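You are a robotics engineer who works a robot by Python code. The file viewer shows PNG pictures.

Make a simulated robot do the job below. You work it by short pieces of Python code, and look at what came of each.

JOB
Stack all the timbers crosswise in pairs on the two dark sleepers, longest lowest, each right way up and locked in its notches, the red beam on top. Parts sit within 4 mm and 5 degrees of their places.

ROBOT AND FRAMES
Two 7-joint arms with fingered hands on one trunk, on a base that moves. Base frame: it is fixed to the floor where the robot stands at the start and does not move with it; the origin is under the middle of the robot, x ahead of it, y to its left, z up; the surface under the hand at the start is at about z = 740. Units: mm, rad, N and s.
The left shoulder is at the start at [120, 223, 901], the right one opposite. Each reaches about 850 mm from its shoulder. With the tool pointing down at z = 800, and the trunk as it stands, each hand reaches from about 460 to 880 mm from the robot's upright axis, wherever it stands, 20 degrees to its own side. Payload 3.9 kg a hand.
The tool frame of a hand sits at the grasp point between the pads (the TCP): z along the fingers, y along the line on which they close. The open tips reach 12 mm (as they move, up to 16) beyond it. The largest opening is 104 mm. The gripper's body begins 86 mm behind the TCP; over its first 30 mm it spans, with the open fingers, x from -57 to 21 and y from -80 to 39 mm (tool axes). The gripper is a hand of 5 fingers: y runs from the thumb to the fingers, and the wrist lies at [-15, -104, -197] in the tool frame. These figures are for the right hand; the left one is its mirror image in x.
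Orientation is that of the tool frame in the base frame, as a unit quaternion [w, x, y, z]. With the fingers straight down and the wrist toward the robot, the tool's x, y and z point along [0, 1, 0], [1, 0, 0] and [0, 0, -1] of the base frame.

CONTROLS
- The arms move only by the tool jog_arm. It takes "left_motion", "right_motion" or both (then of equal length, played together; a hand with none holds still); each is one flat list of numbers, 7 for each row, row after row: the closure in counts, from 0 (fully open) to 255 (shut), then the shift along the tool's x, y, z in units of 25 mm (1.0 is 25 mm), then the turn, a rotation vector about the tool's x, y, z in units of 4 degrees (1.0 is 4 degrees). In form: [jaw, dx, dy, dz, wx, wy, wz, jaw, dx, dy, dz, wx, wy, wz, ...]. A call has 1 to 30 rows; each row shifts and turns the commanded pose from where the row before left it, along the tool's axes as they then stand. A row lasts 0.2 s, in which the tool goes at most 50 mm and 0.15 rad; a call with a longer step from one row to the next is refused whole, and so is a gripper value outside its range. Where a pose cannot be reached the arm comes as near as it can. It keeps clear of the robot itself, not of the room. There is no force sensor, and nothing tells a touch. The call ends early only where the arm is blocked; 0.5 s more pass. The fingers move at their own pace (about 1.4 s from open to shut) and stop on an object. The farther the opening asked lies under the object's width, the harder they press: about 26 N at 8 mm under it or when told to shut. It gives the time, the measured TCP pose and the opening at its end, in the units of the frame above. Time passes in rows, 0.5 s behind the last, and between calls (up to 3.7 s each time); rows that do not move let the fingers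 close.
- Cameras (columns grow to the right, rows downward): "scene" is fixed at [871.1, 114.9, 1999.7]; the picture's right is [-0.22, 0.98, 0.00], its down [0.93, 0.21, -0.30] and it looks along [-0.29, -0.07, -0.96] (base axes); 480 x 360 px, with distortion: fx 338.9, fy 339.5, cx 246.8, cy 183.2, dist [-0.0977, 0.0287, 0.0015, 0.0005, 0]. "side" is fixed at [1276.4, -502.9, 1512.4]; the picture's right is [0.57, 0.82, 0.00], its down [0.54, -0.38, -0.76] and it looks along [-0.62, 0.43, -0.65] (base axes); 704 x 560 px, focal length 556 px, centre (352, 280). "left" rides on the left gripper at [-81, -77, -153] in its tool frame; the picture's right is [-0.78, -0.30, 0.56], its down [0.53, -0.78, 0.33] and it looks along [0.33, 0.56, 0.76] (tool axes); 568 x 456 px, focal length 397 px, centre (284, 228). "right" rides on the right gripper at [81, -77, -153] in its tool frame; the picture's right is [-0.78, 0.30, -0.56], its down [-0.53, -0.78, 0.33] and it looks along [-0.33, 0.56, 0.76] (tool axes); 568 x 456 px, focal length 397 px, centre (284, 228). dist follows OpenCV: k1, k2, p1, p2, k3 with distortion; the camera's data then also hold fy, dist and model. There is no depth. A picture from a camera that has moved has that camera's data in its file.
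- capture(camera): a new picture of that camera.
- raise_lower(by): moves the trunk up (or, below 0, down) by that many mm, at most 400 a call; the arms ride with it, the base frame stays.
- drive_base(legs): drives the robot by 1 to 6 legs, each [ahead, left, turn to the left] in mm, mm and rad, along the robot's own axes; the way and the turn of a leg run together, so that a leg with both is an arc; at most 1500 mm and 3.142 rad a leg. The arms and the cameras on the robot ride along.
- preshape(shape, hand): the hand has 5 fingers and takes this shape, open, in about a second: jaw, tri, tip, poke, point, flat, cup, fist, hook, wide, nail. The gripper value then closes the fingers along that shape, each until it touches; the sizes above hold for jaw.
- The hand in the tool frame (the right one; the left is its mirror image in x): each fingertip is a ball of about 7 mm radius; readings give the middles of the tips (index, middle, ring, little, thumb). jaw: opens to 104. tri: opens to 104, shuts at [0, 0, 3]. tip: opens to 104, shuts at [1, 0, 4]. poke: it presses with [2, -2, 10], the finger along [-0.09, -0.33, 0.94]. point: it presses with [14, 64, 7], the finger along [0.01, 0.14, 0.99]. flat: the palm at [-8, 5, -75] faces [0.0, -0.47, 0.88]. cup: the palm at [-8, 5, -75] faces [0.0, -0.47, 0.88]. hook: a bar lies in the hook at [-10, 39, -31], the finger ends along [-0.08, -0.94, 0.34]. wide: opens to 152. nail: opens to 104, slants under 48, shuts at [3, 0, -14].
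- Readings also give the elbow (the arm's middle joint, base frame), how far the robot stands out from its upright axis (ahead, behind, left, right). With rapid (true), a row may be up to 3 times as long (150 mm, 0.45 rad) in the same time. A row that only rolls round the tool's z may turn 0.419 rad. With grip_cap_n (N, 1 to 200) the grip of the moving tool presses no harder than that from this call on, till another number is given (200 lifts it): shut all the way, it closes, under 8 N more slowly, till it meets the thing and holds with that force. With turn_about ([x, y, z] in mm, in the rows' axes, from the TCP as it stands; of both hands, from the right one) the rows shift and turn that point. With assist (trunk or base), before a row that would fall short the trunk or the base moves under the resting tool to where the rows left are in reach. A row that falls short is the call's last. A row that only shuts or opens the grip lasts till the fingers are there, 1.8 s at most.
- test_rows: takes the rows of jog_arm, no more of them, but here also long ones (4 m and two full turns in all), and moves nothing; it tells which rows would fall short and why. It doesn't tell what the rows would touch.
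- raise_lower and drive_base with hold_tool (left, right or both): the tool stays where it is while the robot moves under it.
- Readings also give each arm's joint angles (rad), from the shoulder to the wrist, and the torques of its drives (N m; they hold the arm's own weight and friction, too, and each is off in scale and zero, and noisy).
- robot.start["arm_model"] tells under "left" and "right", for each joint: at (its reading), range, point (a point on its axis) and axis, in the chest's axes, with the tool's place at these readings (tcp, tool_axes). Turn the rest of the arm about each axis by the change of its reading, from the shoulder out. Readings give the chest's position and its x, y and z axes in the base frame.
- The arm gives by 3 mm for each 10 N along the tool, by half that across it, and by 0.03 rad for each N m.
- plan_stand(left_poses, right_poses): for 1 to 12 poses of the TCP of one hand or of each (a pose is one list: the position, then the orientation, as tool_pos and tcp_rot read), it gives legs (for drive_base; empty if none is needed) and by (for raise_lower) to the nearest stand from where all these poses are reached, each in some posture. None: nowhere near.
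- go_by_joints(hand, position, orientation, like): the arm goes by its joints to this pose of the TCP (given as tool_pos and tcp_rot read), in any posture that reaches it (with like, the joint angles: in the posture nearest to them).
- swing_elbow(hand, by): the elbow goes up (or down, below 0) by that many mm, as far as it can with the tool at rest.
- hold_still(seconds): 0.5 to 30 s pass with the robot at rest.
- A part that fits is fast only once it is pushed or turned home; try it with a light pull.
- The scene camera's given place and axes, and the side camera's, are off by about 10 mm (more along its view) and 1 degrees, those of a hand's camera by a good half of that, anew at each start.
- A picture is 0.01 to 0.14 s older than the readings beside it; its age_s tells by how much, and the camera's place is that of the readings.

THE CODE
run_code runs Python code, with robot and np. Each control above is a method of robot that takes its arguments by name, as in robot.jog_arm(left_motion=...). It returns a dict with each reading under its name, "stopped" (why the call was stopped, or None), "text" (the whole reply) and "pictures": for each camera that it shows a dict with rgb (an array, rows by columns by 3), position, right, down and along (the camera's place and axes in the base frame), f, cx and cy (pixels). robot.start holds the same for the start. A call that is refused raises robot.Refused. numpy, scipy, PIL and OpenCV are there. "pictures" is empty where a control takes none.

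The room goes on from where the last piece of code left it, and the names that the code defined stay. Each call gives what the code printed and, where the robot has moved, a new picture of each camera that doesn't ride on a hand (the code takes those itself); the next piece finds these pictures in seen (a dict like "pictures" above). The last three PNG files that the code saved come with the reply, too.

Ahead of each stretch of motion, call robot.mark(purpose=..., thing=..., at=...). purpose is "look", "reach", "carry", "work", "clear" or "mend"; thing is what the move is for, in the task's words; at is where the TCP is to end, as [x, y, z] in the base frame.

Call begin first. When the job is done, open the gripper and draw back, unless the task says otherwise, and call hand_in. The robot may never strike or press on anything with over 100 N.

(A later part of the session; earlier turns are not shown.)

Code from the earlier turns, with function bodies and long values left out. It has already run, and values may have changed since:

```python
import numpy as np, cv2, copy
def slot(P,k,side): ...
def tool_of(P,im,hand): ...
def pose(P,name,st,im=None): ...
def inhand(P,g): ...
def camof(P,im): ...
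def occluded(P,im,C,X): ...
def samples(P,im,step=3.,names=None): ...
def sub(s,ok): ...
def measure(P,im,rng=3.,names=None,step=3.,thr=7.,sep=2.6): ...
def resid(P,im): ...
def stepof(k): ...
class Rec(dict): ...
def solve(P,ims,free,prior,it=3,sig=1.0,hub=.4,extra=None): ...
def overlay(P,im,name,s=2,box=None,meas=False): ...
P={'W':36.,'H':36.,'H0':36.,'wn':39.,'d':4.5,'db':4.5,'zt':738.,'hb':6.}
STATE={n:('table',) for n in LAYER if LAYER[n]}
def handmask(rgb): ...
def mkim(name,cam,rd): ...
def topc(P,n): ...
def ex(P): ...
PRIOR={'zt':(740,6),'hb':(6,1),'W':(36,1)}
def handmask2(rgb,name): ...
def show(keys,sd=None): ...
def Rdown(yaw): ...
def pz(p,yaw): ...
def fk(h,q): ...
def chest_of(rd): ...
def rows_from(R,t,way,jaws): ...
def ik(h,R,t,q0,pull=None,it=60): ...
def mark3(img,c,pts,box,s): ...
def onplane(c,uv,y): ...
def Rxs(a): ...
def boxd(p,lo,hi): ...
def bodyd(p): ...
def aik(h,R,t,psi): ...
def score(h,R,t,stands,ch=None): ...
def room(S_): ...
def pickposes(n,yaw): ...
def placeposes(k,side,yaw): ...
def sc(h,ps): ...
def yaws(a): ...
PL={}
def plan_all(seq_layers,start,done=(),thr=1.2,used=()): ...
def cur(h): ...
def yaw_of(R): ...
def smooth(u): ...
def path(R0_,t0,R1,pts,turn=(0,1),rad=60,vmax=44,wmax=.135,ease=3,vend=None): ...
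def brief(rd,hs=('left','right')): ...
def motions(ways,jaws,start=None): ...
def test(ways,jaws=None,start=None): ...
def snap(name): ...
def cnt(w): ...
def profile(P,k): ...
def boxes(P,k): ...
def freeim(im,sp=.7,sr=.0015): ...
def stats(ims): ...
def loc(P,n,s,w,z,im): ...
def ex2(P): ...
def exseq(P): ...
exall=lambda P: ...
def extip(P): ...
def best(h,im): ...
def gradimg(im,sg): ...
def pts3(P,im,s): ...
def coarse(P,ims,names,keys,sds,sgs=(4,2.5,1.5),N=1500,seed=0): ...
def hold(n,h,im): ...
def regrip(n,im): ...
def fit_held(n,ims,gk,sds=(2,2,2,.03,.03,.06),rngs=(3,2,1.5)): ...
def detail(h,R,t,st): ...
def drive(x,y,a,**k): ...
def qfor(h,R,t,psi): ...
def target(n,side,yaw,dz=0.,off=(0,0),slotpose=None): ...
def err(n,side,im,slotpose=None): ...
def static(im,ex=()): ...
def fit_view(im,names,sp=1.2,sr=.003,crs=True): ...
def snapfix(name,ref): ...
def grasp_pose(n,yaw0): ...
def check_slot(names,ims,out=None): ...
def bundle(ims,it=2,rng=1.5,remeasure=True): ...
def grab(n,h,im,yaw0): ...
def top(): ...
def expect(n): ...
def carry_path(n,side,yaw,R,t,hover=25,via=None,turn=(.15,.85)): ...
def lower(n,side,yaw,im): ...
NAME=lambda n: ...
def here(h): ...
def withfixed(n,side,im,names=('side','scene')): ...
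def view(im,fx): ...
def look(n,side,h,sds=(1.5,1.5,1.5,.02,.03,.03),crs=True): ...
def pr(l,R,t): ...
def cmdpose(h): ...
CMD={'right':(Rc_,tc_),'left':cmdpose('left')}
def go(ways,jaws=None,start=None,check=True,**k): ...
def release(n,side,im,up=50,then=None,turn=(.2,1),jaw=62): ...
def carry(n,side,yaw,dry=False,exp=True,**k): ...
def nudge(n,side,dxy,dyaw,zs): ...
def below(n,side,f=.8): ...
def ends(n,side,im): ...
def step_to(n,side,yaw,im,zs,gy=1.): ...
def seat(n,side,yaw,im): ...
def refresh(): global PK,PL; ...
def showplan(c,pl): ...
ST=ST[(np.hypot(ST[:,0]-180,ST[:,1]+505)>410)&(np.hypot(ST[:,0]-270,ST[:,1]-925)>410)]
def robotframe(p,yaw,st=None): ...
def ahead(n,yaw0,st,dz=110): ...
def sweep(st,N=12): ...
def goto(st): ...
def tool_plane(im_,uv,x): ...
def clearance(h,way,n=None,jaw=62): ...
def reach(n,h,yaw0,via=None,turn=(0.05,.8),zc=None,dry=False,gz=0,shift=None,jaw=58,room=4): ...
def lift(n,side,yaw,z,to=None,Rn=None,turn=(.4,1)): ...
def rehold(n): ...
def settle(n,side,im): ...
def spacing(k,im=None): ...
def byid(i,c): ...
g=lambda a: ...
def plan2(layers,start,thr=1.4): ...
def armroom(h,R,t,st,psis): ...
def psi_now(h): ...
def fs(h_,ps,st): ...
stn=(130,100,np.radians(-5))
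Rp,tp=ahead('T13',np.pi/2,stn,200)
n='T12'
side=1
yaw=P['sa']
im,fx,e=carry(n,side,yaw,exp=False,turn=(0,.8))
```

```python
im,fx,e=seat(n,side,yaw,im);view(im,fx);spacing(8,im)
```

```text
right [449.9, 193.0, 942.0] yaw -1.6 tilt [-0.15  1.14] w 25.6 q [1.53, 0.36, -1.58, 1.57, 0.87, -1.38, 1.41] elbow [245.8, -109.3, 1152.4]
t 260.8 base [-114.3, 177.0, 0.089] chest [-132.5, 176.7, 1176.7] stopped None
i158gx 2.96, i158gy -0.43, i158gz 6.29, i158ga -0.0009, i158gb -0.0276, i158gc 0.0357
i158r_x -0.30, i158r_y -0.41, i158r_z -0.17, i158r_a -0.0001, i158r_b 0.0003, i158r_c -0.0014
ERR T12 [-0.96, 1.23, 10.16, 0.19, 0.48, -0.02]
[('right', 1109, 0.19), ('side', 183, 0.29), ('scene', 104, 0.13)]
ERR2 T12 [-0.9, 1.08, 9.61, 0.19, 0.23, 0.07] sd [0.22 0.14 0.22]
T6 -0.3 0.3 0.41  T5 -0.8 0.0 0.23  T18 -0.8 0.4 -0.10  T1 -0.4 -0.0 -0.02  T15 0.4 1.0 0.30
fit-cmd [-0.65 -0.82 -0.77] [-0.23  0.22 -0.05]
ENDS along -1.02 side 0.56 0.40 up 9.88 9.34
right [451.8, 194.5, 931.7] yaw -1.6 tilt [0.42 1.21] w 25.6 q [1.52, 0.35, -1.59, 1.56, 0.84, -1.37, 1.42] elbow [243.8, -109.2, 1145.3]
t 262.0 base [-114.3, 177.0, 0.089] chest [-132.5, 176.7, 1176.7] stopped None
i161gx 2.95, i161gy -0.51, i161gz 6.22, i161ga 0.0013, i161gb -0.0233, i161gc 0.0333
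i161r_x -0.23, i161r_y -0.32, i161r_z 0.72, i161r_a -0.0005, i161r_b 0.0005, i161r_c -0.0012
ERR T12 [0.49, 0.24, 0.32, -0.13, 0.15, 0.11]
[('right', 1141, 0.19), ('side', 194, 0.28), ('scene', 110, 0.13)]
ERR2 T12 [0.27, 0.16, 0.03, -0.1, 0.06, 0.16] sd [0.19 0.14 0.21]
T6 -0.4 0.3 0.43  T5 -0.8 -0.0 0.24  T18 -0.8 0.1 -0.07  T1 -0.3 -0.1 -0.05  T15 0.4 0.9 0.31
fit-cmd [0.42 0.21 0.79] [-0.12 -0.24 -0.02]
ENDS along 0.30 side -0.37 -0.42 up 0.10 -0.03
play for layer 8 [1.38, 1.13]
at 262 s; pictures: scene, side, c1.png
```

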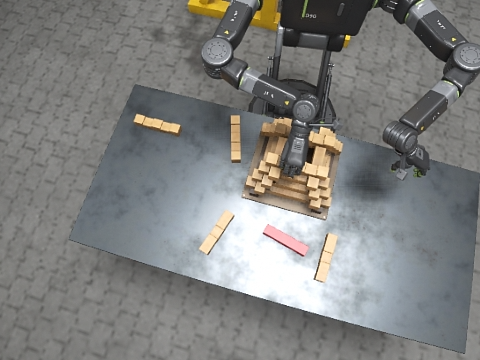

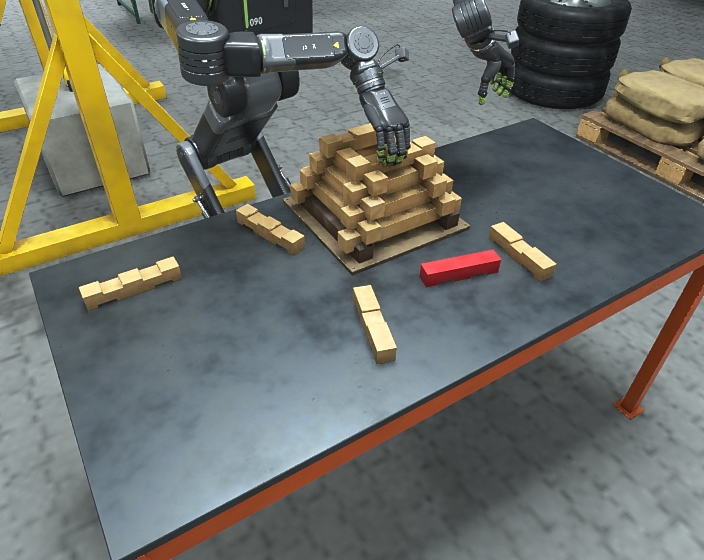

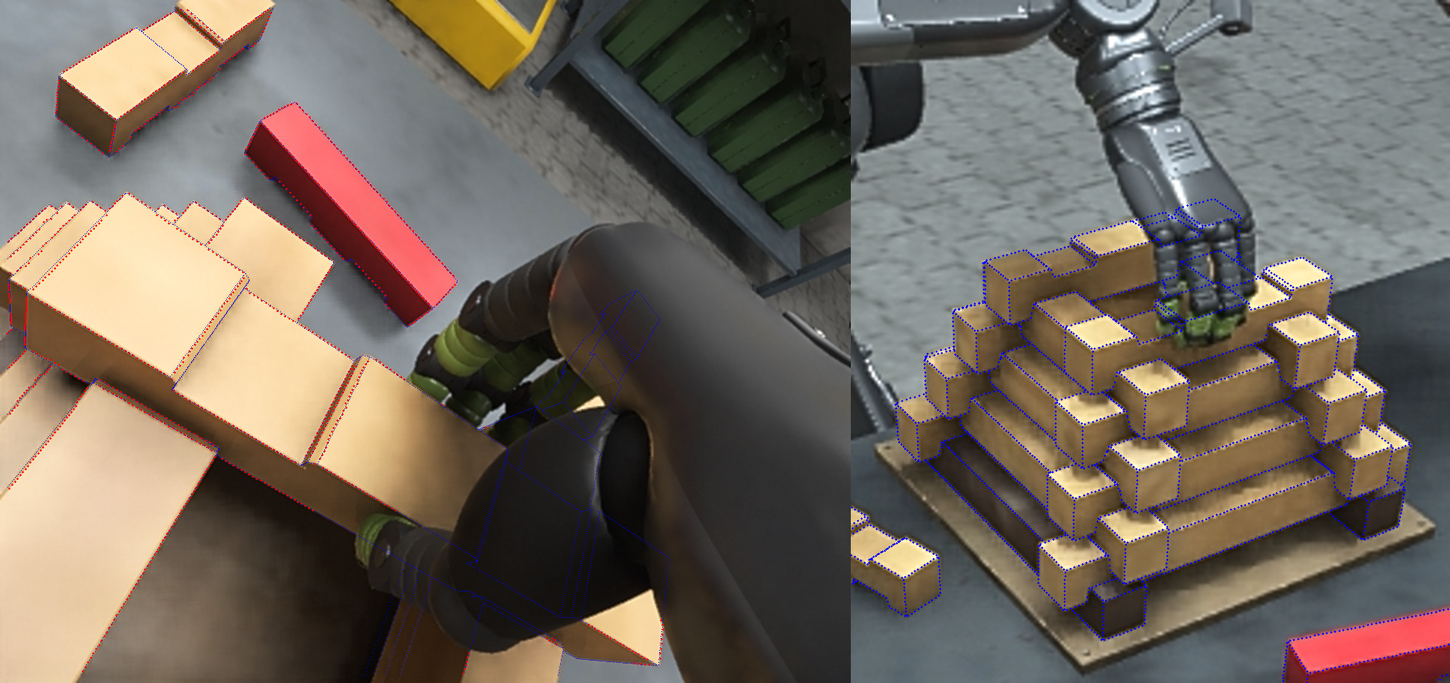

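```python
release('T12',1,im)
im=reach('T7','right',np.pi/2,via=[[400,70,990]],zc=935,turn=(0,.62))
n='T7';side=1;yaw=P['sa']+np.pi/2;EXP=[.015,.03]
im,fx,e=carry(n,side,yaw,via=[[330,-30,985]],turn=(.3,.85));view(im,fx)
```

```text
clear [12 22 33]
right [453.4, 195.0, 982.4] yaw -1.6 tilt [0.42 1.21] w 62.3 q [1.59, 0.36, -1.54, 1.57, 0.92, -1.43, 1.38] elbow [247.6, -107.9, 1171.1]
t 264.3 base [-114.3, 177.0, 0.089] chest [-132.5, 177.0, 1176.4] stopped None
20 [31 30 30 31 32 32 31 29 29 34 42 44 52 64 73 68 56 21 10 10]
right [322.5, -48.2, 765.6] yaw 103.4 tilt [-0.01  0.11] w 25.7 q [1.09, 0.99, -1.48, 1.47, 2.02, -1.05, -1.51] elbow [117.2, -289.1, 1079.9]
t 270.8 base [-114.3, 177.0, 0.089] chest [-134.2, 175.1, 1176.4] stopped None
i164gx 1.51, i164gy -0.72, i164gz 6.60, i164ga -0.0011, i164gb 0.0107, i164gc 0.0500
[('right', 380, 0.14)]
15 [71 71 75 81 84 82 67 37 26 29 33 36 35 22 11]
right [397.7, 248.5, 979.4] yaw 88.3 tilt [ 0.8  -0.13] w 23.9 q [1.56, 0.37, -1.47, 1.36, 1.8, -1.06, -0.54] elbow [245.5, -114.3, 1159.0]
t 274.9 base [-114.3, 177.0, 0.089] chest [-131.7, 177.2, 1175.5] stopped None
i165gx 0.74, i165gy -0.82, i165gz 7.45, i165ga 0.0174, i165gb -0.0104, i165gc 0.0282
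i165r_x 2.41, i165r_y -2.16, i165r_z 0.60, i165r_a -0.0023, i165r_b 0.0024, i165r_c 0.0009
ERR T7 [1.52, -1.11, 23.96, -1.24, -1.25, 0.3]
[('right', 813, 0.27), ('side', 164, 0.27), ('scene', 81, 0.23)]
ERR2 T7 [1.05, -1.14, 23.9, -0.96, -1.61, 0.22] sd [0.13 0.26 0.19]
T18 -0.9 -0.1 -0.06  T1 -0.3 -0.2 -0.06  T15 0.7 1.8 0.34  T12 0.2 0.6 0.20
at 275 s; pictures: scene, side, c1.png
```

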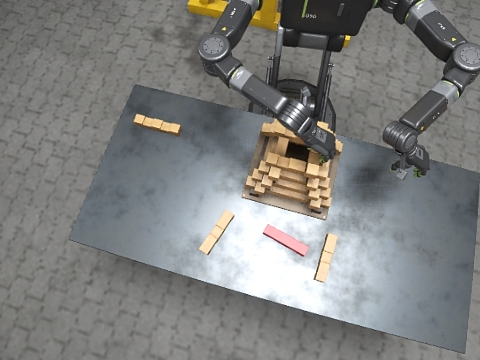

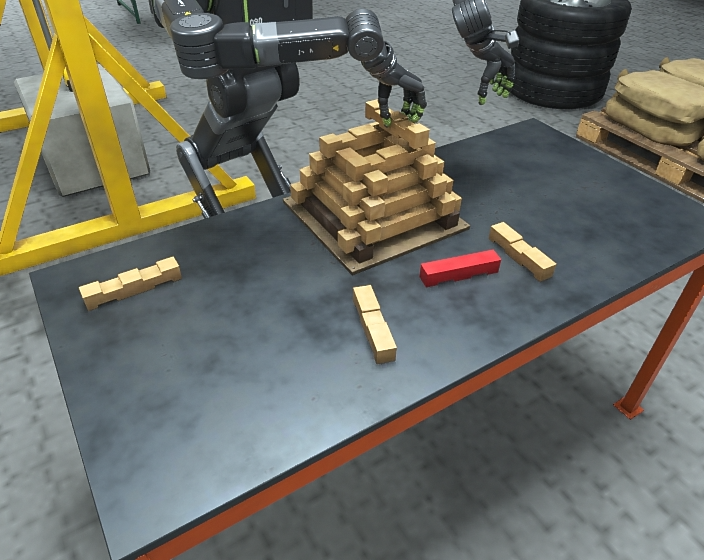

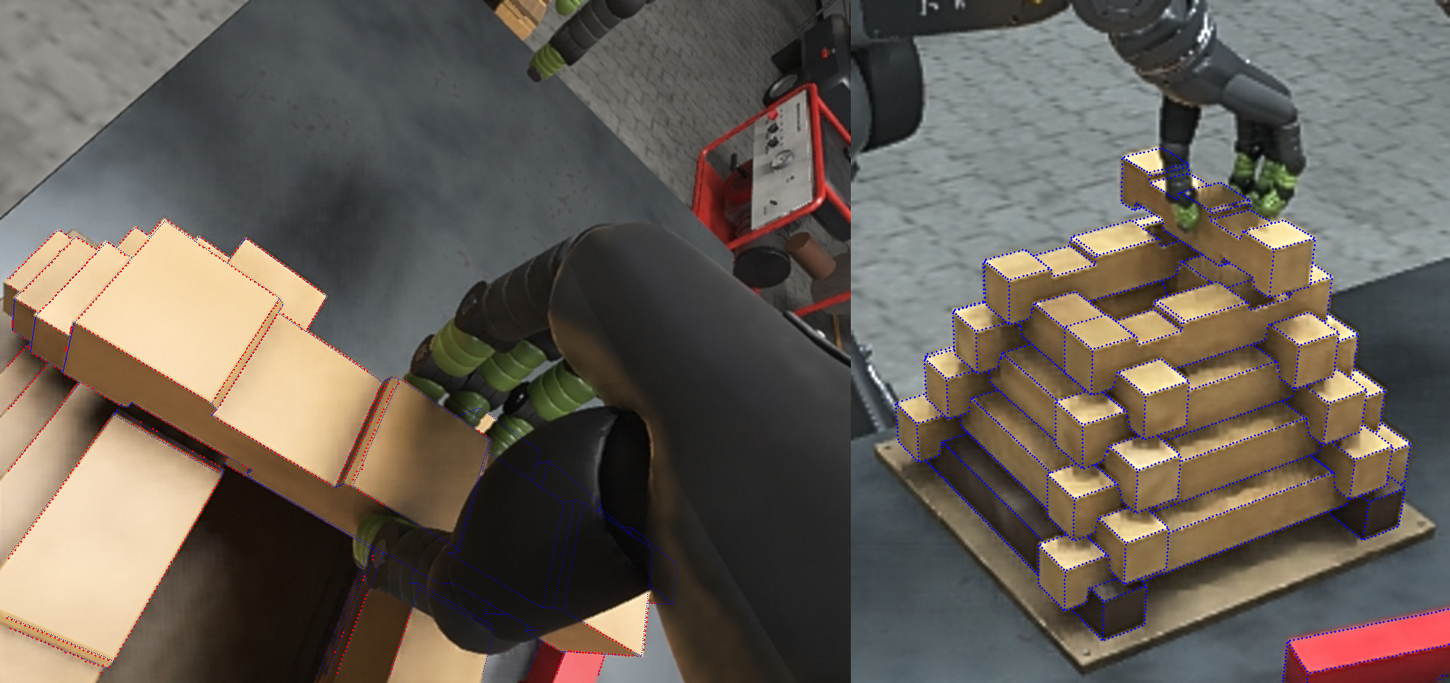

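```python
im,fx,e=seat(n,side,yaw,im);view(im,fx)
```

```text
right [398.3, 249.5, 966.6] yaw 87.7 tilt [-0.79  0.7 ] w 23.9 q [1.52, 0.37, -1.47, 1.35, 1.81, -1.04, -0.55] elbow [245.8, -112.5, 1147.1]
t 276.0 base [-114.3, 177.0, 0.089] chest [-131.6, 177.1, 1175.5] stopped None
i168gx 0.61, i168gy -0.86, i168gz 7.15, i168ga 0.0168, i168gb -0.0196, i168gc 0.0307
i168r_x -0.05, i168r_y -1.11, i168r_z 0.17, i168r_a -0.0013, i168r_b 0.0005, i168r_c 0.0009
ERR T7 [-0.91, -0.09, 9.73, -0.46, -0.31, -0.44]
[('right', 885, 0.19), ('side', 154, 0.23), ('scene', 80, 0.2)]
ERR2 T7 [-0.86, -0.53, 10.26, -0.41, -0.22, -0.5] sd [0.12 0.25 0.15]
T18 -0.9 -0.2 -0.08  T1 -0.3 -0.2 -0.07  T15 0.9 1.8 0.27  T12 0.2 0.4 0.22
fit-cmd [ 0.1  -0.71 -0.15] [-0.22  0.04 -0.23]
ENDS along 0.45 side -0.93 -1.20 up 10.03 10.48
right [398.4, 250.4, 954.6] yaw 87.6 tilt [-0.89  1.16] w 23.9 q [1.5, 0.37, -1.47, 1.34, 1.8, -1.03, -0.56] elbow [242.2, -112.3, 1143.9]
t 277.4 base [-114.3, 177.0, 0.089] chest [-131.7, 177.2, 1175.5] stopped None
i171gx 1.44, i171gy -0.88, i171gz 7.13, i171ga 0.0177, i171gb -0.0306, i171gc 0.0294
i171r_x 0.91, i171r_y 0.26, i171r_z -0.32, i171r_a -0.0000, i171r_b -0.0004, i171r_c 0.0007
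ERR T7 [-1.79, 0.99, -1.04, 0.0, -0.83, -0.33]
[('right', 782, 0.23), ('side', 163, 0.23), ('scene', 79, 0.18)]
ERR2 T7 [-1.31, 0.39, -0.15, -0.03, -0.2, -0.23] sd [0.1  0.24 0.14]
T18 -0.9 -0.2 -0.09  T1 -0.3 -0.3 -0.08  T15 0.9 1.5 0.15  T12 0.1 0.4 0.24
fit-cmd [0.   0.17 0.4 ] [-0.   -0.06 -0.16]
ENDS along -0.19 side -0.31 0.03 up -0.34 0.05
at 277 s; pictures: scene, side, c1.png
```

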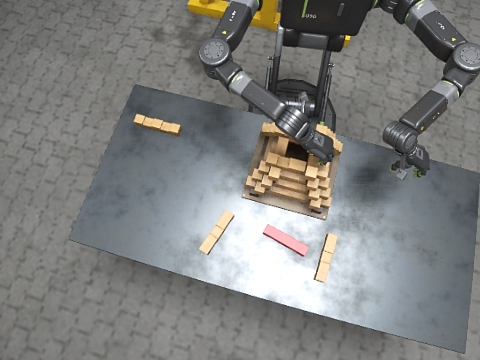

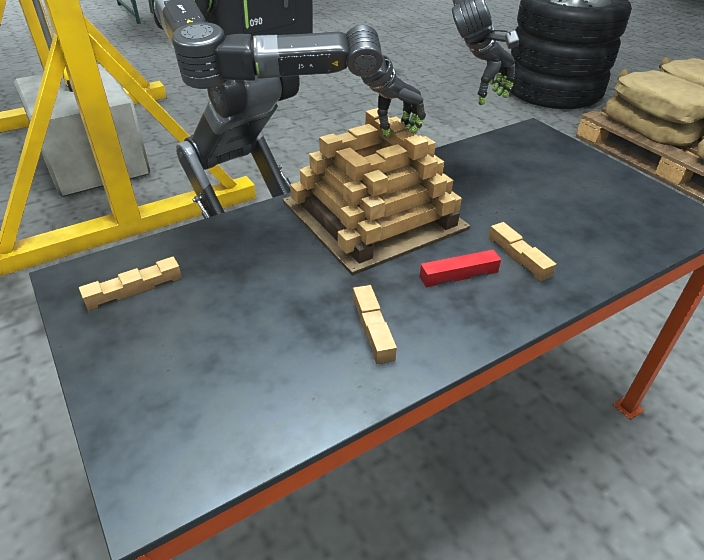

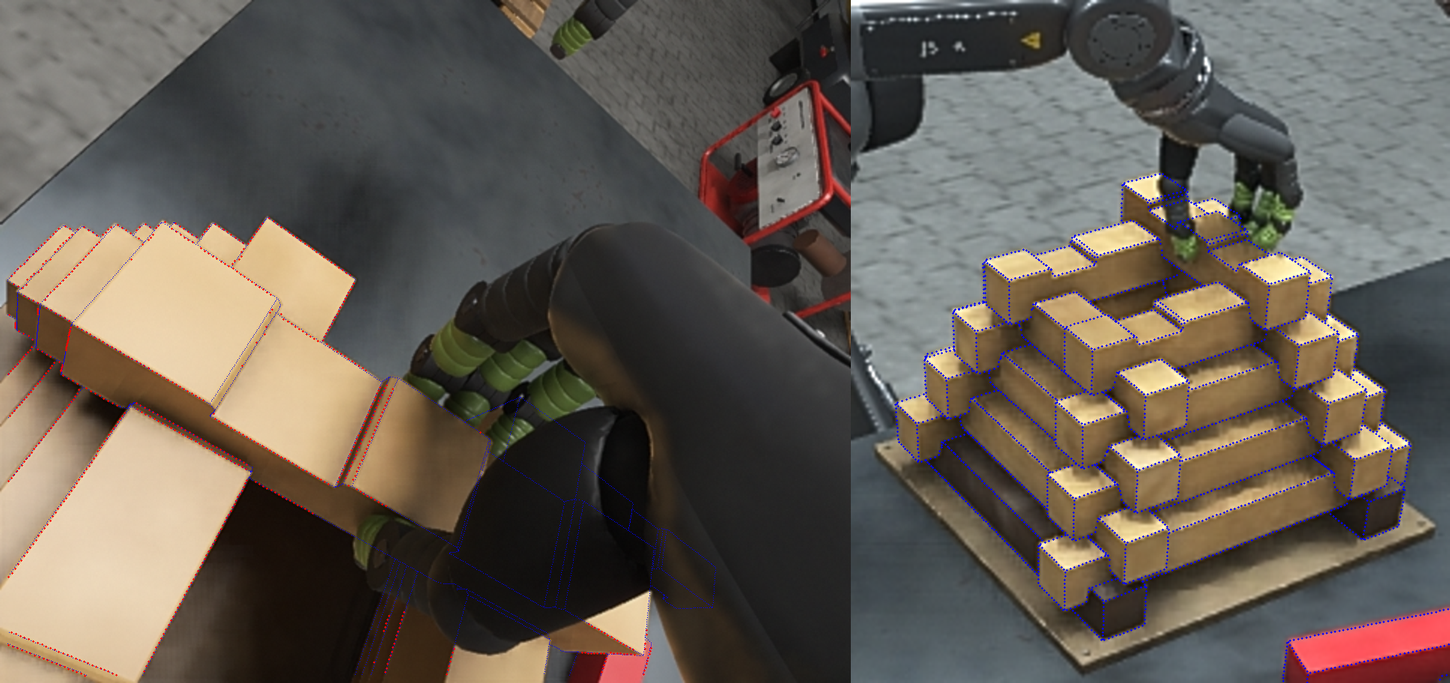

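```python
release('T7',1,im)
im=reach('T2','right',0,via=[[375,30,1000]],zc=875,turn=(.05,.8))
n='T2';side=-1;yaw=P['sa']+np.pi/2;EXP=[.0,.03]
im,fx,e=carry(n,side,yaw,via=[[355,-100,1005]],turn=(.15,.8));view(im,fx)
```

```text
clear [10 21 32]
right [398.0, 251.0, 1006.1] yaw 87.6 tilt [-0.89  1.16] w 61.6 q [1.57, 0.36, -1.43, 1.34, 1.84, -1.1, -0.52] elbow [245.9, -110.8, 1168.7]
t 279.7 base [-114.3, 177.0, 0.089] chest [-132.0, 177.3, 1177.6] stopped None
20 [ 29  27  33  52  51  54  74 100 130 164 197 169 142 122 109  93  59  22
  10  10]
right [327.4, -369.5, 767.2] yaw -3.6 tilt [0.01 0.16] w 24.1 q [1.08, 1.53, -1.71, 1.48, 1.39, -0.26, 0.29] elbow [-17.1, -363.9, 1155.1]
t 286.3 base [-114.3, 177.0, 0.089] chest [-132.3, 174.8, 1174.5] stopped None
i174gx 4.05, i174gy -0.39, i174gz 6.73, i174ga 0.0021, i174gb -0.0061, i174gc 0.1164
[('right', 430, 0.18)]
22 [318 318 317 302 275 249 227 207 191 179 166 154 144 133 117  96  71  52
  53  44  22  11]
right [394.3, 153.3, 980.0] yaw 87.7 tilt [0.   0.11] w 23.7 q [1.48, 0.61, -1.35, 1.51, 1.81, -1.16, -0.62] elbow [217.3, -187.9, 1141.9]
t 291.9 base [-114.3, 177.0, 0.089] chest [-131.8, 175.8, 1173.4] stopped None
i175gx 2.75, i175gy -0.67, i175gz 7.07, i175ga 0.0151, i175gb -0.0137, i175gc 0.0697
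i175r_x 1.01, i175r_y -1.69, i175r_z 0.27, i175r_a -0.0008, i175r_b 0.0016, i175r_c -0.0001
ERR T2 [0.9, -0.8, 23.95, -0.84, -0.66, -2.48]
[('right', 1377, 0.21), ('side', 158, 0.26), ('scene', 87, 0.09)]
ERR2 T2 [0.99, -0.94, 24.05, -0.76, -0.61, -2.47] sd [0.15 0.11 0.14]
T18 -1.1 -0.1 0.04  T1 -0.3 -0.1 -0.11  T15 0.7 1.4 0.11  T12 0.1 0.3 0.22  T7 -1.0 0.5 -0.26
at 292 s; pictures: scene, side, c1.png
```

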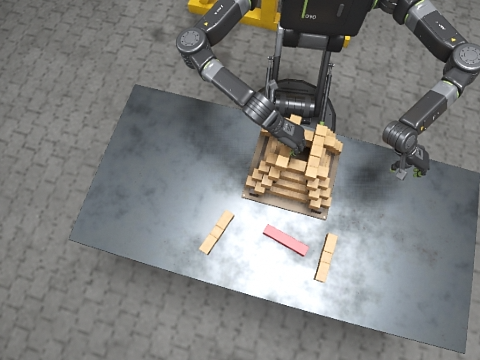

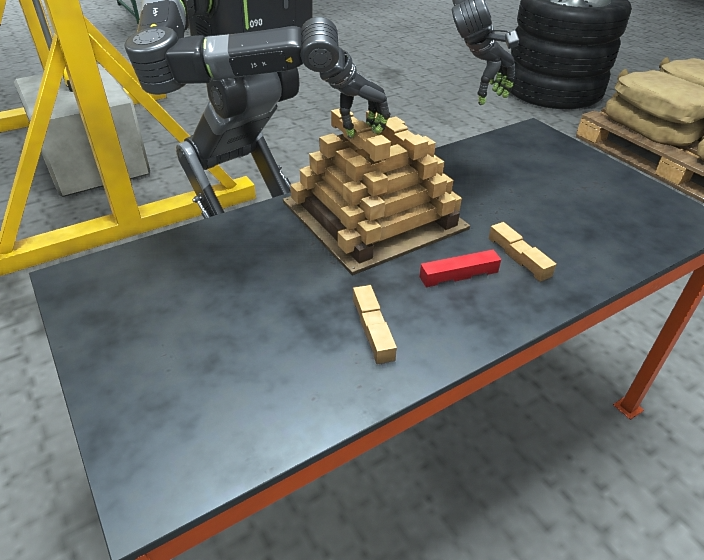

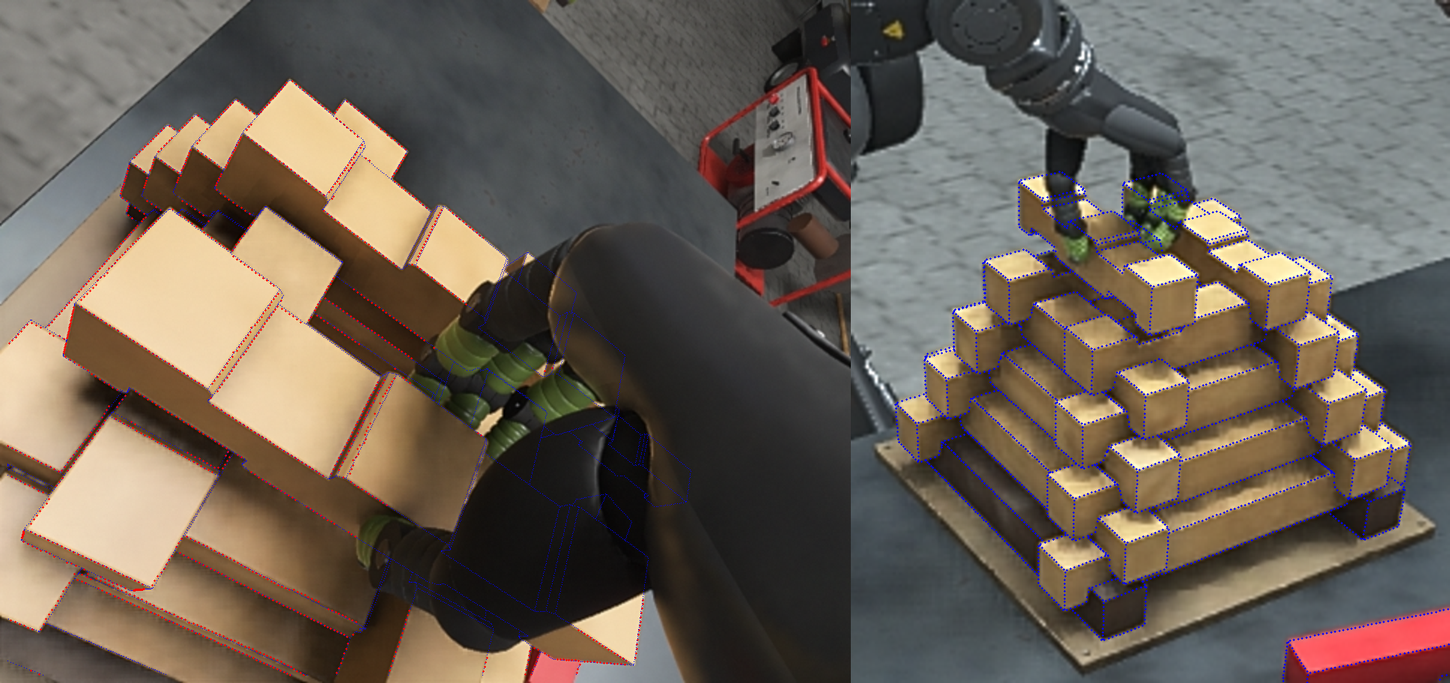

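```python
im,fx,e=seat(n,side,yaw,im);view(im,fx);spacing(9,im)
PSI=np.radians(np.array([-25,-15,-5,5,15.]))
refresh()
for k_ in PL: PL[k_]=PL[k_]-.2
showplan(*plan2(range(9,11),np.array([-114,177,.089]),1.3))
```

```text
right [394.4, 154.0, 966.5] yaw 90.2 tilt [-0.46  1.03] w 24.1 q [1.46, 0.61, -1.36, 1.48, 1.85, -1.15, -0.7] elbow [217.3, -188.8, 1134.6]
t 293.4 base [-114.3, 177.0, 0.089] chest [-131.8, 175.8, 1173.0] stopped None
i178gx 3.03, i178gy -0.14, i178gz 7.96, i178ga 0.0186, i178gb -0.0334, i178gc 0.0740
i178r_x 0.53, i178r_y 0.17, i178r_z -0.34, i178r_a 0.0012, i178r_b 0.0012, i178r_c 0.0008
ERR T2 [0.18, -0.19, 10.06, 0.01, -1.37, -0.3]
[('right', 1190, 0.24), ('side', 152, 0.29), ('scene', 86, 0.09)]
ERR2 T2 [0.21, -0.27, 10.2, 0.13, -1.26, -0.23] sd [0.13 0.1  0.14]
T18 -1.0 -0.2 0.08  T1 0.0 -0.2 -0.06  T15 0.6 1.2 0.11  T12 0.0 0.2 0.23  T7 -0.9 0.4 -0.24
fit-cmd [ 0.75 -1.16  0.39] [ 0.2  -0.2   0.24]
ENDS along 0.75 side -0.64 -0.54 up 8.95 11.45
LOOK FIRST
play for layer 9 [1.33, 1.34]
cost 5.2
DRIVE [125. 140.   0.]     ('pick', 'T10', 'right') 69 () 2.4
                           ('pick', 'T13', 'left') 83 () 1.3
DRIVE [-25. 220. -20.]     ('place', 'T10', 'right') -4 (-1,) 1.8
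                           ('place', 'T13', 'left') -4 (1,) 1.4
                           ('pick', 'RED', 'left') -18 () 2.4
                           ('place', 'RED', 'left') -94 (1,) 2.3
at 293 s; pictures: scene, side, c1.png
```

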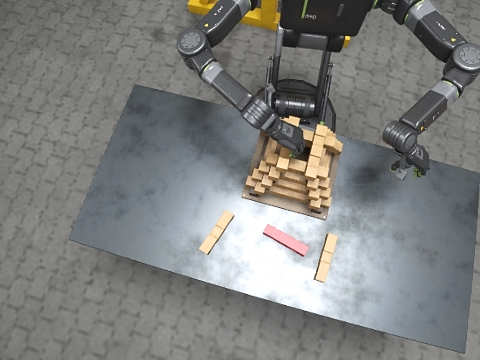

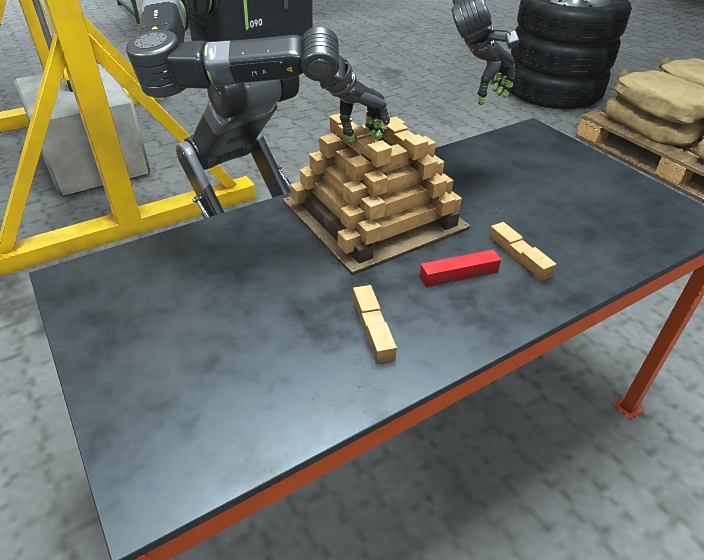

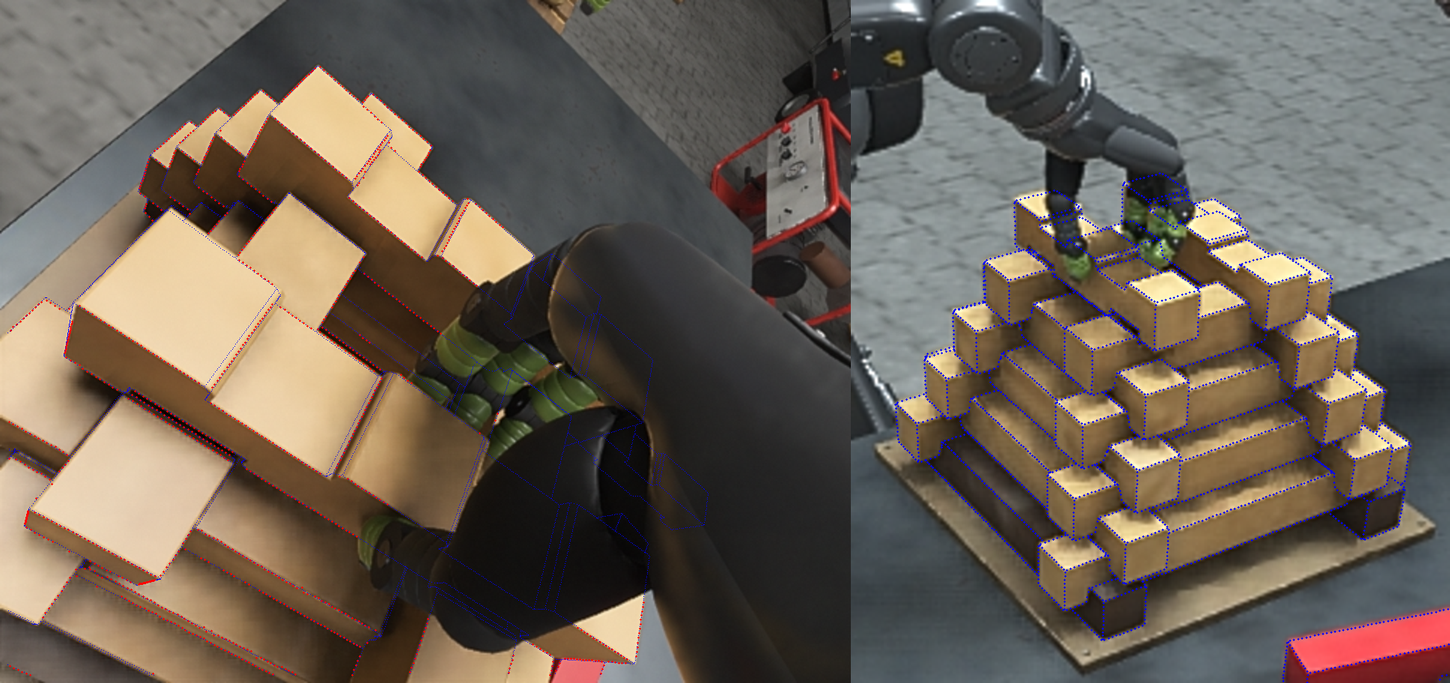

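```python
g=STATE[n][2];gk=[g+a for a in 'xyzabc']
for a in 'xyzabc': P[g+a]=P['i175g'+a];PRIOR[g+a]=(P[g+a],1 if a in 'xyz' else .015)
for rng in (2,1.5,1.5):
    measure(P,im,rng,[n]);solve(P,[im],gk,PRIOR,it=3)
stats([im]);show(gk)
fx,e=withfixed(n,side,im);show(gk);ends(n,side,im)
```

```text
[('right', 425, 0.22)]
i178gx 2.33, i178gy -0.51, i178gz 6.98, i178ga 0.0150, i178gb -0.0105, i178gc 0.0653
[('right', 1297, 0.23), ('side', 150, 0.25), ('scene', 87, 0.11)]
ERR2 T2 [0.69, -0.56, 10.97, 0.23, -0.0, 0.27] sd [0.13 0.1  0.14]
T18 -1.0 -0.3 0.10  T1 0.1 -0.2 -0.04  T15 0.6 1.2 0.12  T12 0.0 0.1 0.24  T7 -0.9 0.4 -0.22
i178gx 2.31, i178gy -0.51, i178gz 6.97, i178ga 0.0146, i178gb -0.0098, i178gc 0.0651
ENDS along 1.22 side -1.39 -0.31 up 10.97 10.97
at 293 s; pictures: none, as the robot has not moved
```

```python
def fit_held(n,ims,gk,sds=(2,2,2,.03,.03,.06),rngs=(3,2,1.5)):
    x0={k:P[k] for k in gk};res=[]
    for k,s_ in zip(gk,sds): PRIOR[k]=(P[k],s_)
    for mode in range(4):
        P.update(x0)
        if mode: coarse(P,ims,[n],gk,sds,seed=mode)
        if mode==3: P[gk[4]]=x0[gk[4]];P[gk[2]]=x0[gk[2]]
        for rng in rngs+(1.5,):
            for im_ in ims: measure(P,im_,rng,[n])
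            sd=solve(P,ims,gk,PRIOR,it=3,hub=max(.4,rng/4))
        s_=sum((im_['meas']['w']*np.exp(-.5*(resid(P,im_)/.5)**2)).sum() for im_ in ims if im_['meas'] is not None)
        res.append((s_,{k:P[k] for k in gk}))
    print('cands',[(int(a),round(float(b[gk[0]]),1),round(float(b[gk[4]]),3)) for a,b in res])
    P.update(max(res,key=lambda r:r[0])[1])
    for im_ in ims: measure(P,im_,1.5,[n])
    return sd
im,fx,e=step_to(n,side,yaw,im,[9.5,7,3,0,-1],.75);view(im,fx);spacing(9,im)
```

```text
right [393.4, 153.9, 955.4] yaw 90.3 tilt [-0.35  0.57] w 24.1 q [1.44, 0.6, -1.37, 1.49, 1.83, -1.13, -0.7] elbow [217.7, -185.5, 1125.4]
t 294.5 base [-114.3, 177.0, 0.089] chest [-131.7, 175.7, 1173.0] stopped None
cands [(265, 2.3, -0.008), (183, 3.0, -0.032), (183, 3.0, -0.032), (265, 2.3, -0.008)]
i183gx 2.25, i183gy -0.54, i183gz 6.79, i183ga 0.0103, i183gb -0.0082, i183gc 0.0625
i183r_x 1.50, i183r_y -1.36, i183r_z 0.63, i183r_a -0.0013, i183r_b 0.0007, i183r_c -0.0015
ERR T2 [-0.74, 0.22, -0.56, 0.01, 0.04, 0.35]
[('right', 1367, 0.22), ('side', 151, 0.24), ('scene', 84, 0.11)]
ERR2 T2 [-0.55, 0.21, -0.47, 0.04, 0.04, 0.41] sd [0.11 0.09 0.14]
T18 -1.0 -0.3 0.09  T1 0.2 -0.3 -0.03  T15 0.5 1.0 0.18  T12 0.0 0.2 0.20  T7 -0.9 0.4 -0.22
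fit-cmd [-0.21  0.04  0.3 ] [-0.24 -0.01  0.36]
ENDS along -0.08 side -0.69 0.59 up -0.43 -0.51
play for layer 9 [1.4, 1.74]
at 295 s; pictures: scene, side, c1.png
```

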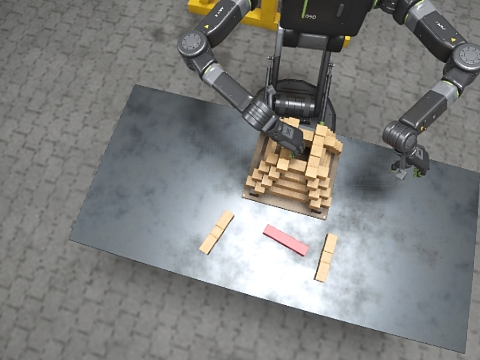

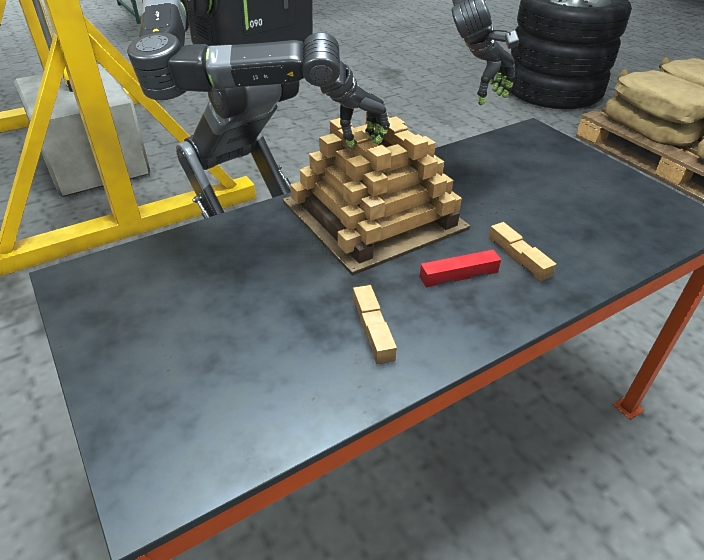

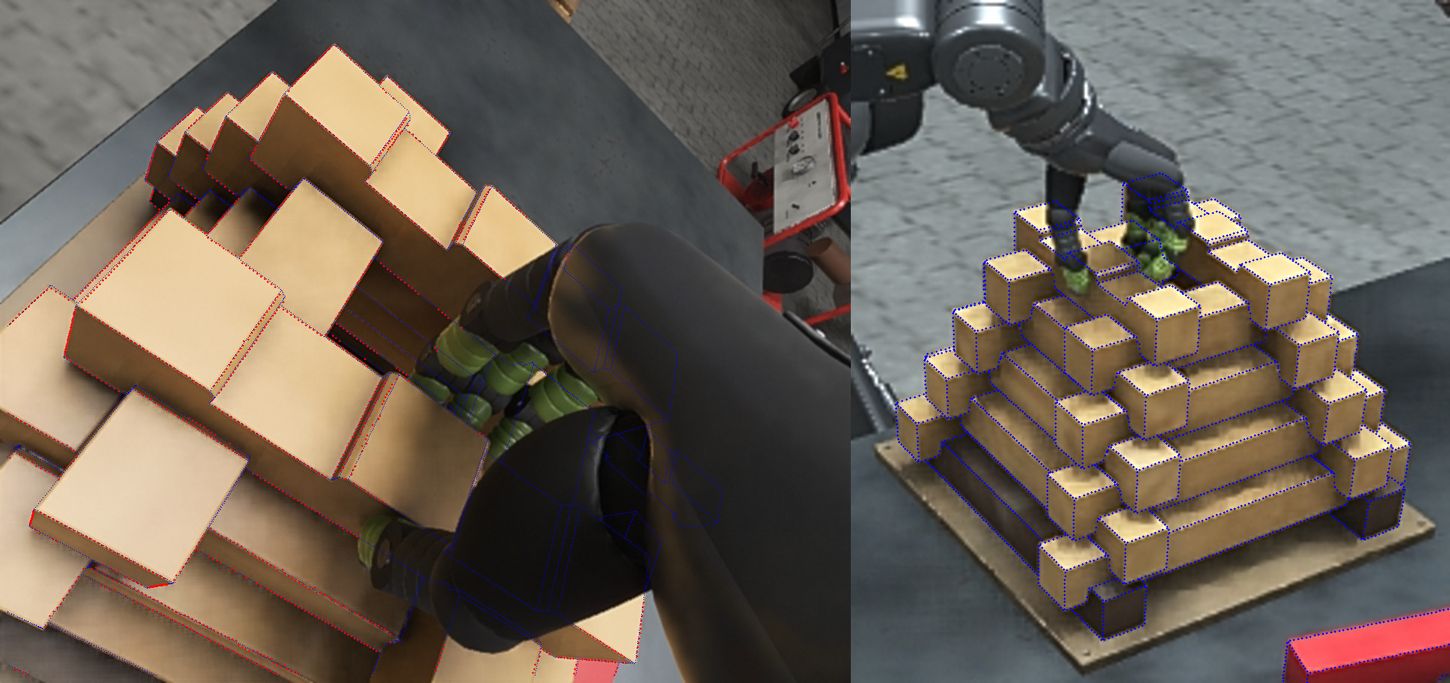

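```python
for st in [(125,140,0),(125,100,0),(125,60,0)]:
    s_=(st[0],st[1],np.radians(st[2]));print(st,armroom('left',*grasp_pose('T13',np.pi/2),s_,[-30,-15,0,15]),armroom('right',*grasp_pose('T10',np.pi/2),s_,[-30,-15,0]))
    for R,t in pickposes('T13',P['T13a']+np.pi/2): detail('left',R,t,np.array(s_))
s_=np.array([-25,220,np.radians(-20)])
detail('right',*placeposes(9,-1,P['sa'])[1],s_);detail('left',*placeposes(9,1,P['sa'])[1],s_);detail('left',*placeposes(10,1,P['sa']-np.pi/2)[1],s_)
print(armroom('left',*grasp_pose('RED',0),s_,[-30,-15,0,15]),psi_now('left'),psi_now('right'))
```

```text
(125, 140, 0) ([49, 65, 77, 85], 586) ([216, 224, 229], 577)
left [708. 372. 766.] d [587.] cl [74. 78. 80. 82. 82.]
[[ 1.07  0.23 -1.19  0.88  0.44 -1.71  2.04]
 [ 1.21  0.26 -1.54  0.88  0.77 -1.63  2.17]
 [ 1.36  0.24 -1.9   0.88  1.08 -1.5   2.26]]
left [708. 372. 866.] d [558.] cl [86. 91. 93. 94. 93.]
[[ 1.18  0.31 -1.15  1.1   0.51 -1.94  2.01]
 [ 1.36  0.35 -1.51  1.1   0.85 -1.82  2.16]
 [ 1.55  0.33 -1.88  1.1   1.16 -1.66  2.26]]
(125, 100, 0) ([39, 59, 72, 80], 581) ([222, 229, 233], 575)
left [708. 372. 766.] d [582.] cl [82. 86. 89. 91. 91.]
[[ 1.05  0.31 -1.15  0.92  0.43 -1.69  1.99]
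 [ 1.2   0.35 -1.52  0.92  0.75 -1.6   2.13]
 [ 1.36  0.33 -1.88  0.92  1.05 -1.48  2.23]]
left [708. 372. 866.] d [552.] cl [ 94.  99. 102. 102. 101.]
[[ 1.16  0.4  -1.12  1.14  0.5  -1.92  1.96]
 [ 1.35  0.44 -1.49  1.14  0.83 -1.8   2.12]
 [ 1.55  0.42 -1.88  1.14  1.14 -1.63  2.22]]
(125, 60, 0) ([29, 50, 64, 73], 579) ([228, 232, 233], 575)
left [708. 372. 766.] d [579.] cl [89. 94. 97. 98. 98.]
[[ 1.03  0.38 -1.11  0.94  0.41 -1.66  1.94]
 [ 1.19  0.43 -1.49  0.94  0.73 -1.57  2.08]
 [ 1.35  0.41 -1.87  0.94  1.03 -1.44  2.18]]
left [708. 372. 866.] d [550.] cl [101. 106. 109. 110. 109.]
[[ 1.14  0.47 -1.08  1.15  0.48 -1.88  1.9 ]
 [ 1.34  0.52 -1.48  1.15  0.81 -1.76  2.06]
 [ 1.55  0.5  -1.88  1.15  1.11 -1.6   2.17]]
right [ 356.  203. 1046.] d [388.] cl [56. 63. 66. 66. 63.]
[[ 1.35 -0.03 -1.16  1.95  0.76 -1.97  1.3 ]
 [ 1.62  0.05 -1.37  1.95  1.   -1.74  1.5 ]
 [ 1.89  0.08 -1.6   1.95  1.19 -1.48  1.63]]
left [ 433.  198. 1046.] d [340.] cl [113. 120. 123. 123. 120.]
[[ 1.3   0.56 -0.99  2.13  0.82 -2.07  1.42]
 [ 1.63  0.68 -1.37  2.13  1.05 -1.82  1.62]
 [ 2.01  0.67 -1.8   2.13  1.21 -1.53  1.75]]
left [ 395.  201. 1068.] d [378.] cl [136. 142. 144. 143. 139.]
[[ 1.31  0.83 -0.9   1.99  1.68 -1.43 -0.18]
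 [ 1.72  0.94 -1.43  1.99  1.87 -1.13 -0.24]
 [ 2.18  0.9  -2.    1.99  2.13 -0.86 -0.39]]
([7, 17, 22, 24], 579) 11.0 -10.0
at 295 s; pictures: none, as the robot has not moved
```

```python
sv=dict(STATE);STATE['T2']=('slot',-1);STATE['T10']=('slot',-1);STATE['T13']=('slot',1)
out=[]
for h_ in('left','right'):
    yr=P['REDa']-np.pi/2;s1_=sc(h_,pickposes('RED',yr));s2_=sc(h_,placeposes(10,1,P['sa']+(np.pi/2 if h_=='right' else -np.pi/2)))
    a9=np.maximum(np.minimum(sc('left',placeposes(9,1,P['sa'])),sc('right',placeposes(9,-1,P['sa']))),np.minimum(sc('left',placeposes(9,-1,P['sa'])),sc('right',placeposes(9,1,P['sa']))))
    for i in np.where((s1_>1.3)&(s2_>1.3))[0]:
        r_,d_=armroom(h_,*grasp_pose('RED',0),ST[i],[-15,0,15])
        out.append((min(r_),h_,np.round([ST[i,0],ST[i,1],np.degrees(ST[i,2])]).tolist(),r_,d_,round(s1_[i],1),round(s2_[i],1),round(a9[i],1)))
STATE.update(sv)
out.sort(key=lambda o:-o[0])
for o in out[:8]: print(o)
print()
for o in [o for o in out if o[-1]>1.0][:8]: print(o)
```

```text
(36, 'left', [50.0, 380.0, -40.0], [36, 36, 36], 512, np.float64(3.7), np.float64(1.5), np.float64(0.2))
(36, 'left', [50.0, 420.0, -40.0], [36, 36, 36], 535, np.float64(3.7), np.float64(2.0), np.float64(0.2))
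(36, 'left', [50.0, 460.0, -40.0], [36, 36, 36], 560, np.float64(3.2), np.float64(2.7), np.float64(0.4))
(36, 'left', [75.0, 380.0, -30.0], [36, 36, 36], 530, np.float64(3.6), np.float64(1.9), np.float64(0.2))
(36, 'left', [75.0, 420.0, -40.0], [36, 36, 36], 518, np.float64(3.6), np.float64(1.8), np.float64(0.0))
(36, 'left', [75.0, 420.0, -30.0], [36, 36, 36], 554, np.float64(3.4), np.float64(2.5), np.float64(0.3))
(36, 'left', [75.0, 460.0, -40.0], [36, 36, 36], 543, np.float64(3.7), np.float64(2.4), np.float64(0.2))
(36, 'left', [100.0, 380.0, -30.0], [36, 36, 36], 513, np.float64(3.7), np.float64(1.6), np.float64(0.0))

(26, 'left', [-50.0, 340.0, -40.0], [26, 30, 31], 571, np.float64(2.7), np.float64(2.4), np.float64(1.1))
(26, 'left', [-50.0, 380.0, -40.0], [26, 29, 30], 589, np.float64(1.9), np.float64(2.9), np.float64(1.1))
(25, 'left', [-50.0, 300.0, -40.0], [25, 30, 32], 555, np.float64(3.0), np.float64(2.0), np.float64(1.2))
(25, 'left', [-25.0, 300.0, -30.0], [25, 29, 31], 569, np.float64(2.8), np.float64(2.3), np.float64(1.2))
(25, 'left', [-25.0, 340.0, -30.0], [25, 29, 30], 586, np.float64(2.0), np.float64(2.8), np.float64(1.1))
(24, 'left', [-50.0, 260.0, -40.0], [24, 29, 31], 542, np.float64(3.0), np.float64(1.7), np.float64(1.2))
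(24, 'left', [-25.0, 260.0, -30.0], [24, 28, 30], 555, np.float64(2.9), np.float64(2.0), np.float64(1.2))
(24, 'left', [0.0, 260.0, -20.0], [24, 27, 29], 570, np.float64(2.8), np.float64(2.3), np.float64(1.3))
at 295 s; pictures: none, as the robot has not moved
```

```python
stn=(125,120,0.)
Rp,tp=ahead('T10',np.pi/2,stn,250);print(tp,np.degrees(yaw_of(Rp)))
release('T2',-1,im,then=(Rp,[tp]),up=70,jaw=58,turn=(.4,1))
robot.mark(purpose='reach',thing=NAME('T10'),at=grasp_pose('T10',np.pi/2)[1].tolist())
goto(stn)
im=here('right');pr('cmd',*CMD['right']);pr('fit',*tool_of(P,im,'right'))
im=reach('T10','right',np.pi/2,shift=[2.,0,0]);overlay(P,im,'c1.png',2)
```

```text
[ 470.96041469   76.17678271 1016.30112809] 73.83018090316871
clear [ 8 16 43 52 46 43 43]
right [471.4, 74.9, 1016.8] yaw 73.9 tilt [ 0.1  -0.13] w 58.3 q [1.54, 0.66, -1.31, 1.27, 1.82, -1.23, -0.64] elbow [210.9, -204.0, 1159.9]
t 297.7 base [-114.3, 177.0, 0.089] chest [-132.7, 176.0, 1175.8] stopped None
sweep {'right': np.int64(42), 'left': np.int64(156), 'waist': 51, 'maxx': 124}
left [676.8, 441.6, 965.5] yaw 87.6 tilt [0.12 0.11] w 63.1 q [1.73, 0.64, -1.81, 1.39, 1.19, -1.84, 2.23] elbow [416.6, 523.7, 1206.4]
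right [699.7, -35.4, 1017.2] yaw 68.9 tilt [-0.25 -0.07] w 58.3 q [1.54, 0.66, -1.31, 1.27, 1.83, -1.23, -0.64] elbow [415.4, -286.4, 1162.5]
t 300.4 base [121.5, 122.2, 0.002] chest [106.2, 120.4, 1175.5] stopped None
i186r_x 0.72, i186r_y -0.94, i186r_z 1.21, i186r_a 0.0007, i186r_b -0.0004, i186r_c 0.0004
[('right', 453, 0.14)]
cmd [ 699.01  -34.04 1016.8 ] yaw 68.90 [-0.06  0.02]
fit [ 698.13  -34.73 1016.02] yaw 68.90 [-0.09 -0.08]
11 [218 195 169 143 117  91  66  41  19  10  10]
right [696.8, -32.9, 767.3] yaw 68.9 tilt [-0.25 -0.07] w 28.8 q [1.12, 0.54, -1.34, 1.03, 1.76, -0.89, -0.97] elbow [403.0, -253.0, 1045.5]
t 304.4 base [121.4, 122.2, 0.002] chest [106.6, 120.2, 1176.8] stopped None
cands [(250, -2.7, -0.007), (250, -2.7, -0.007), (250, -2.7, -0.007), (250, -2.7, -0.007)]
i187gx -2.73, i187gy -1.59, i187gz 6.29, i187ga -0.0023, i187gb -0.0074, i187gc 0.0517
[('right', 275, 0.07)]
at 304 s; pictures: scene, side, c1.png
```

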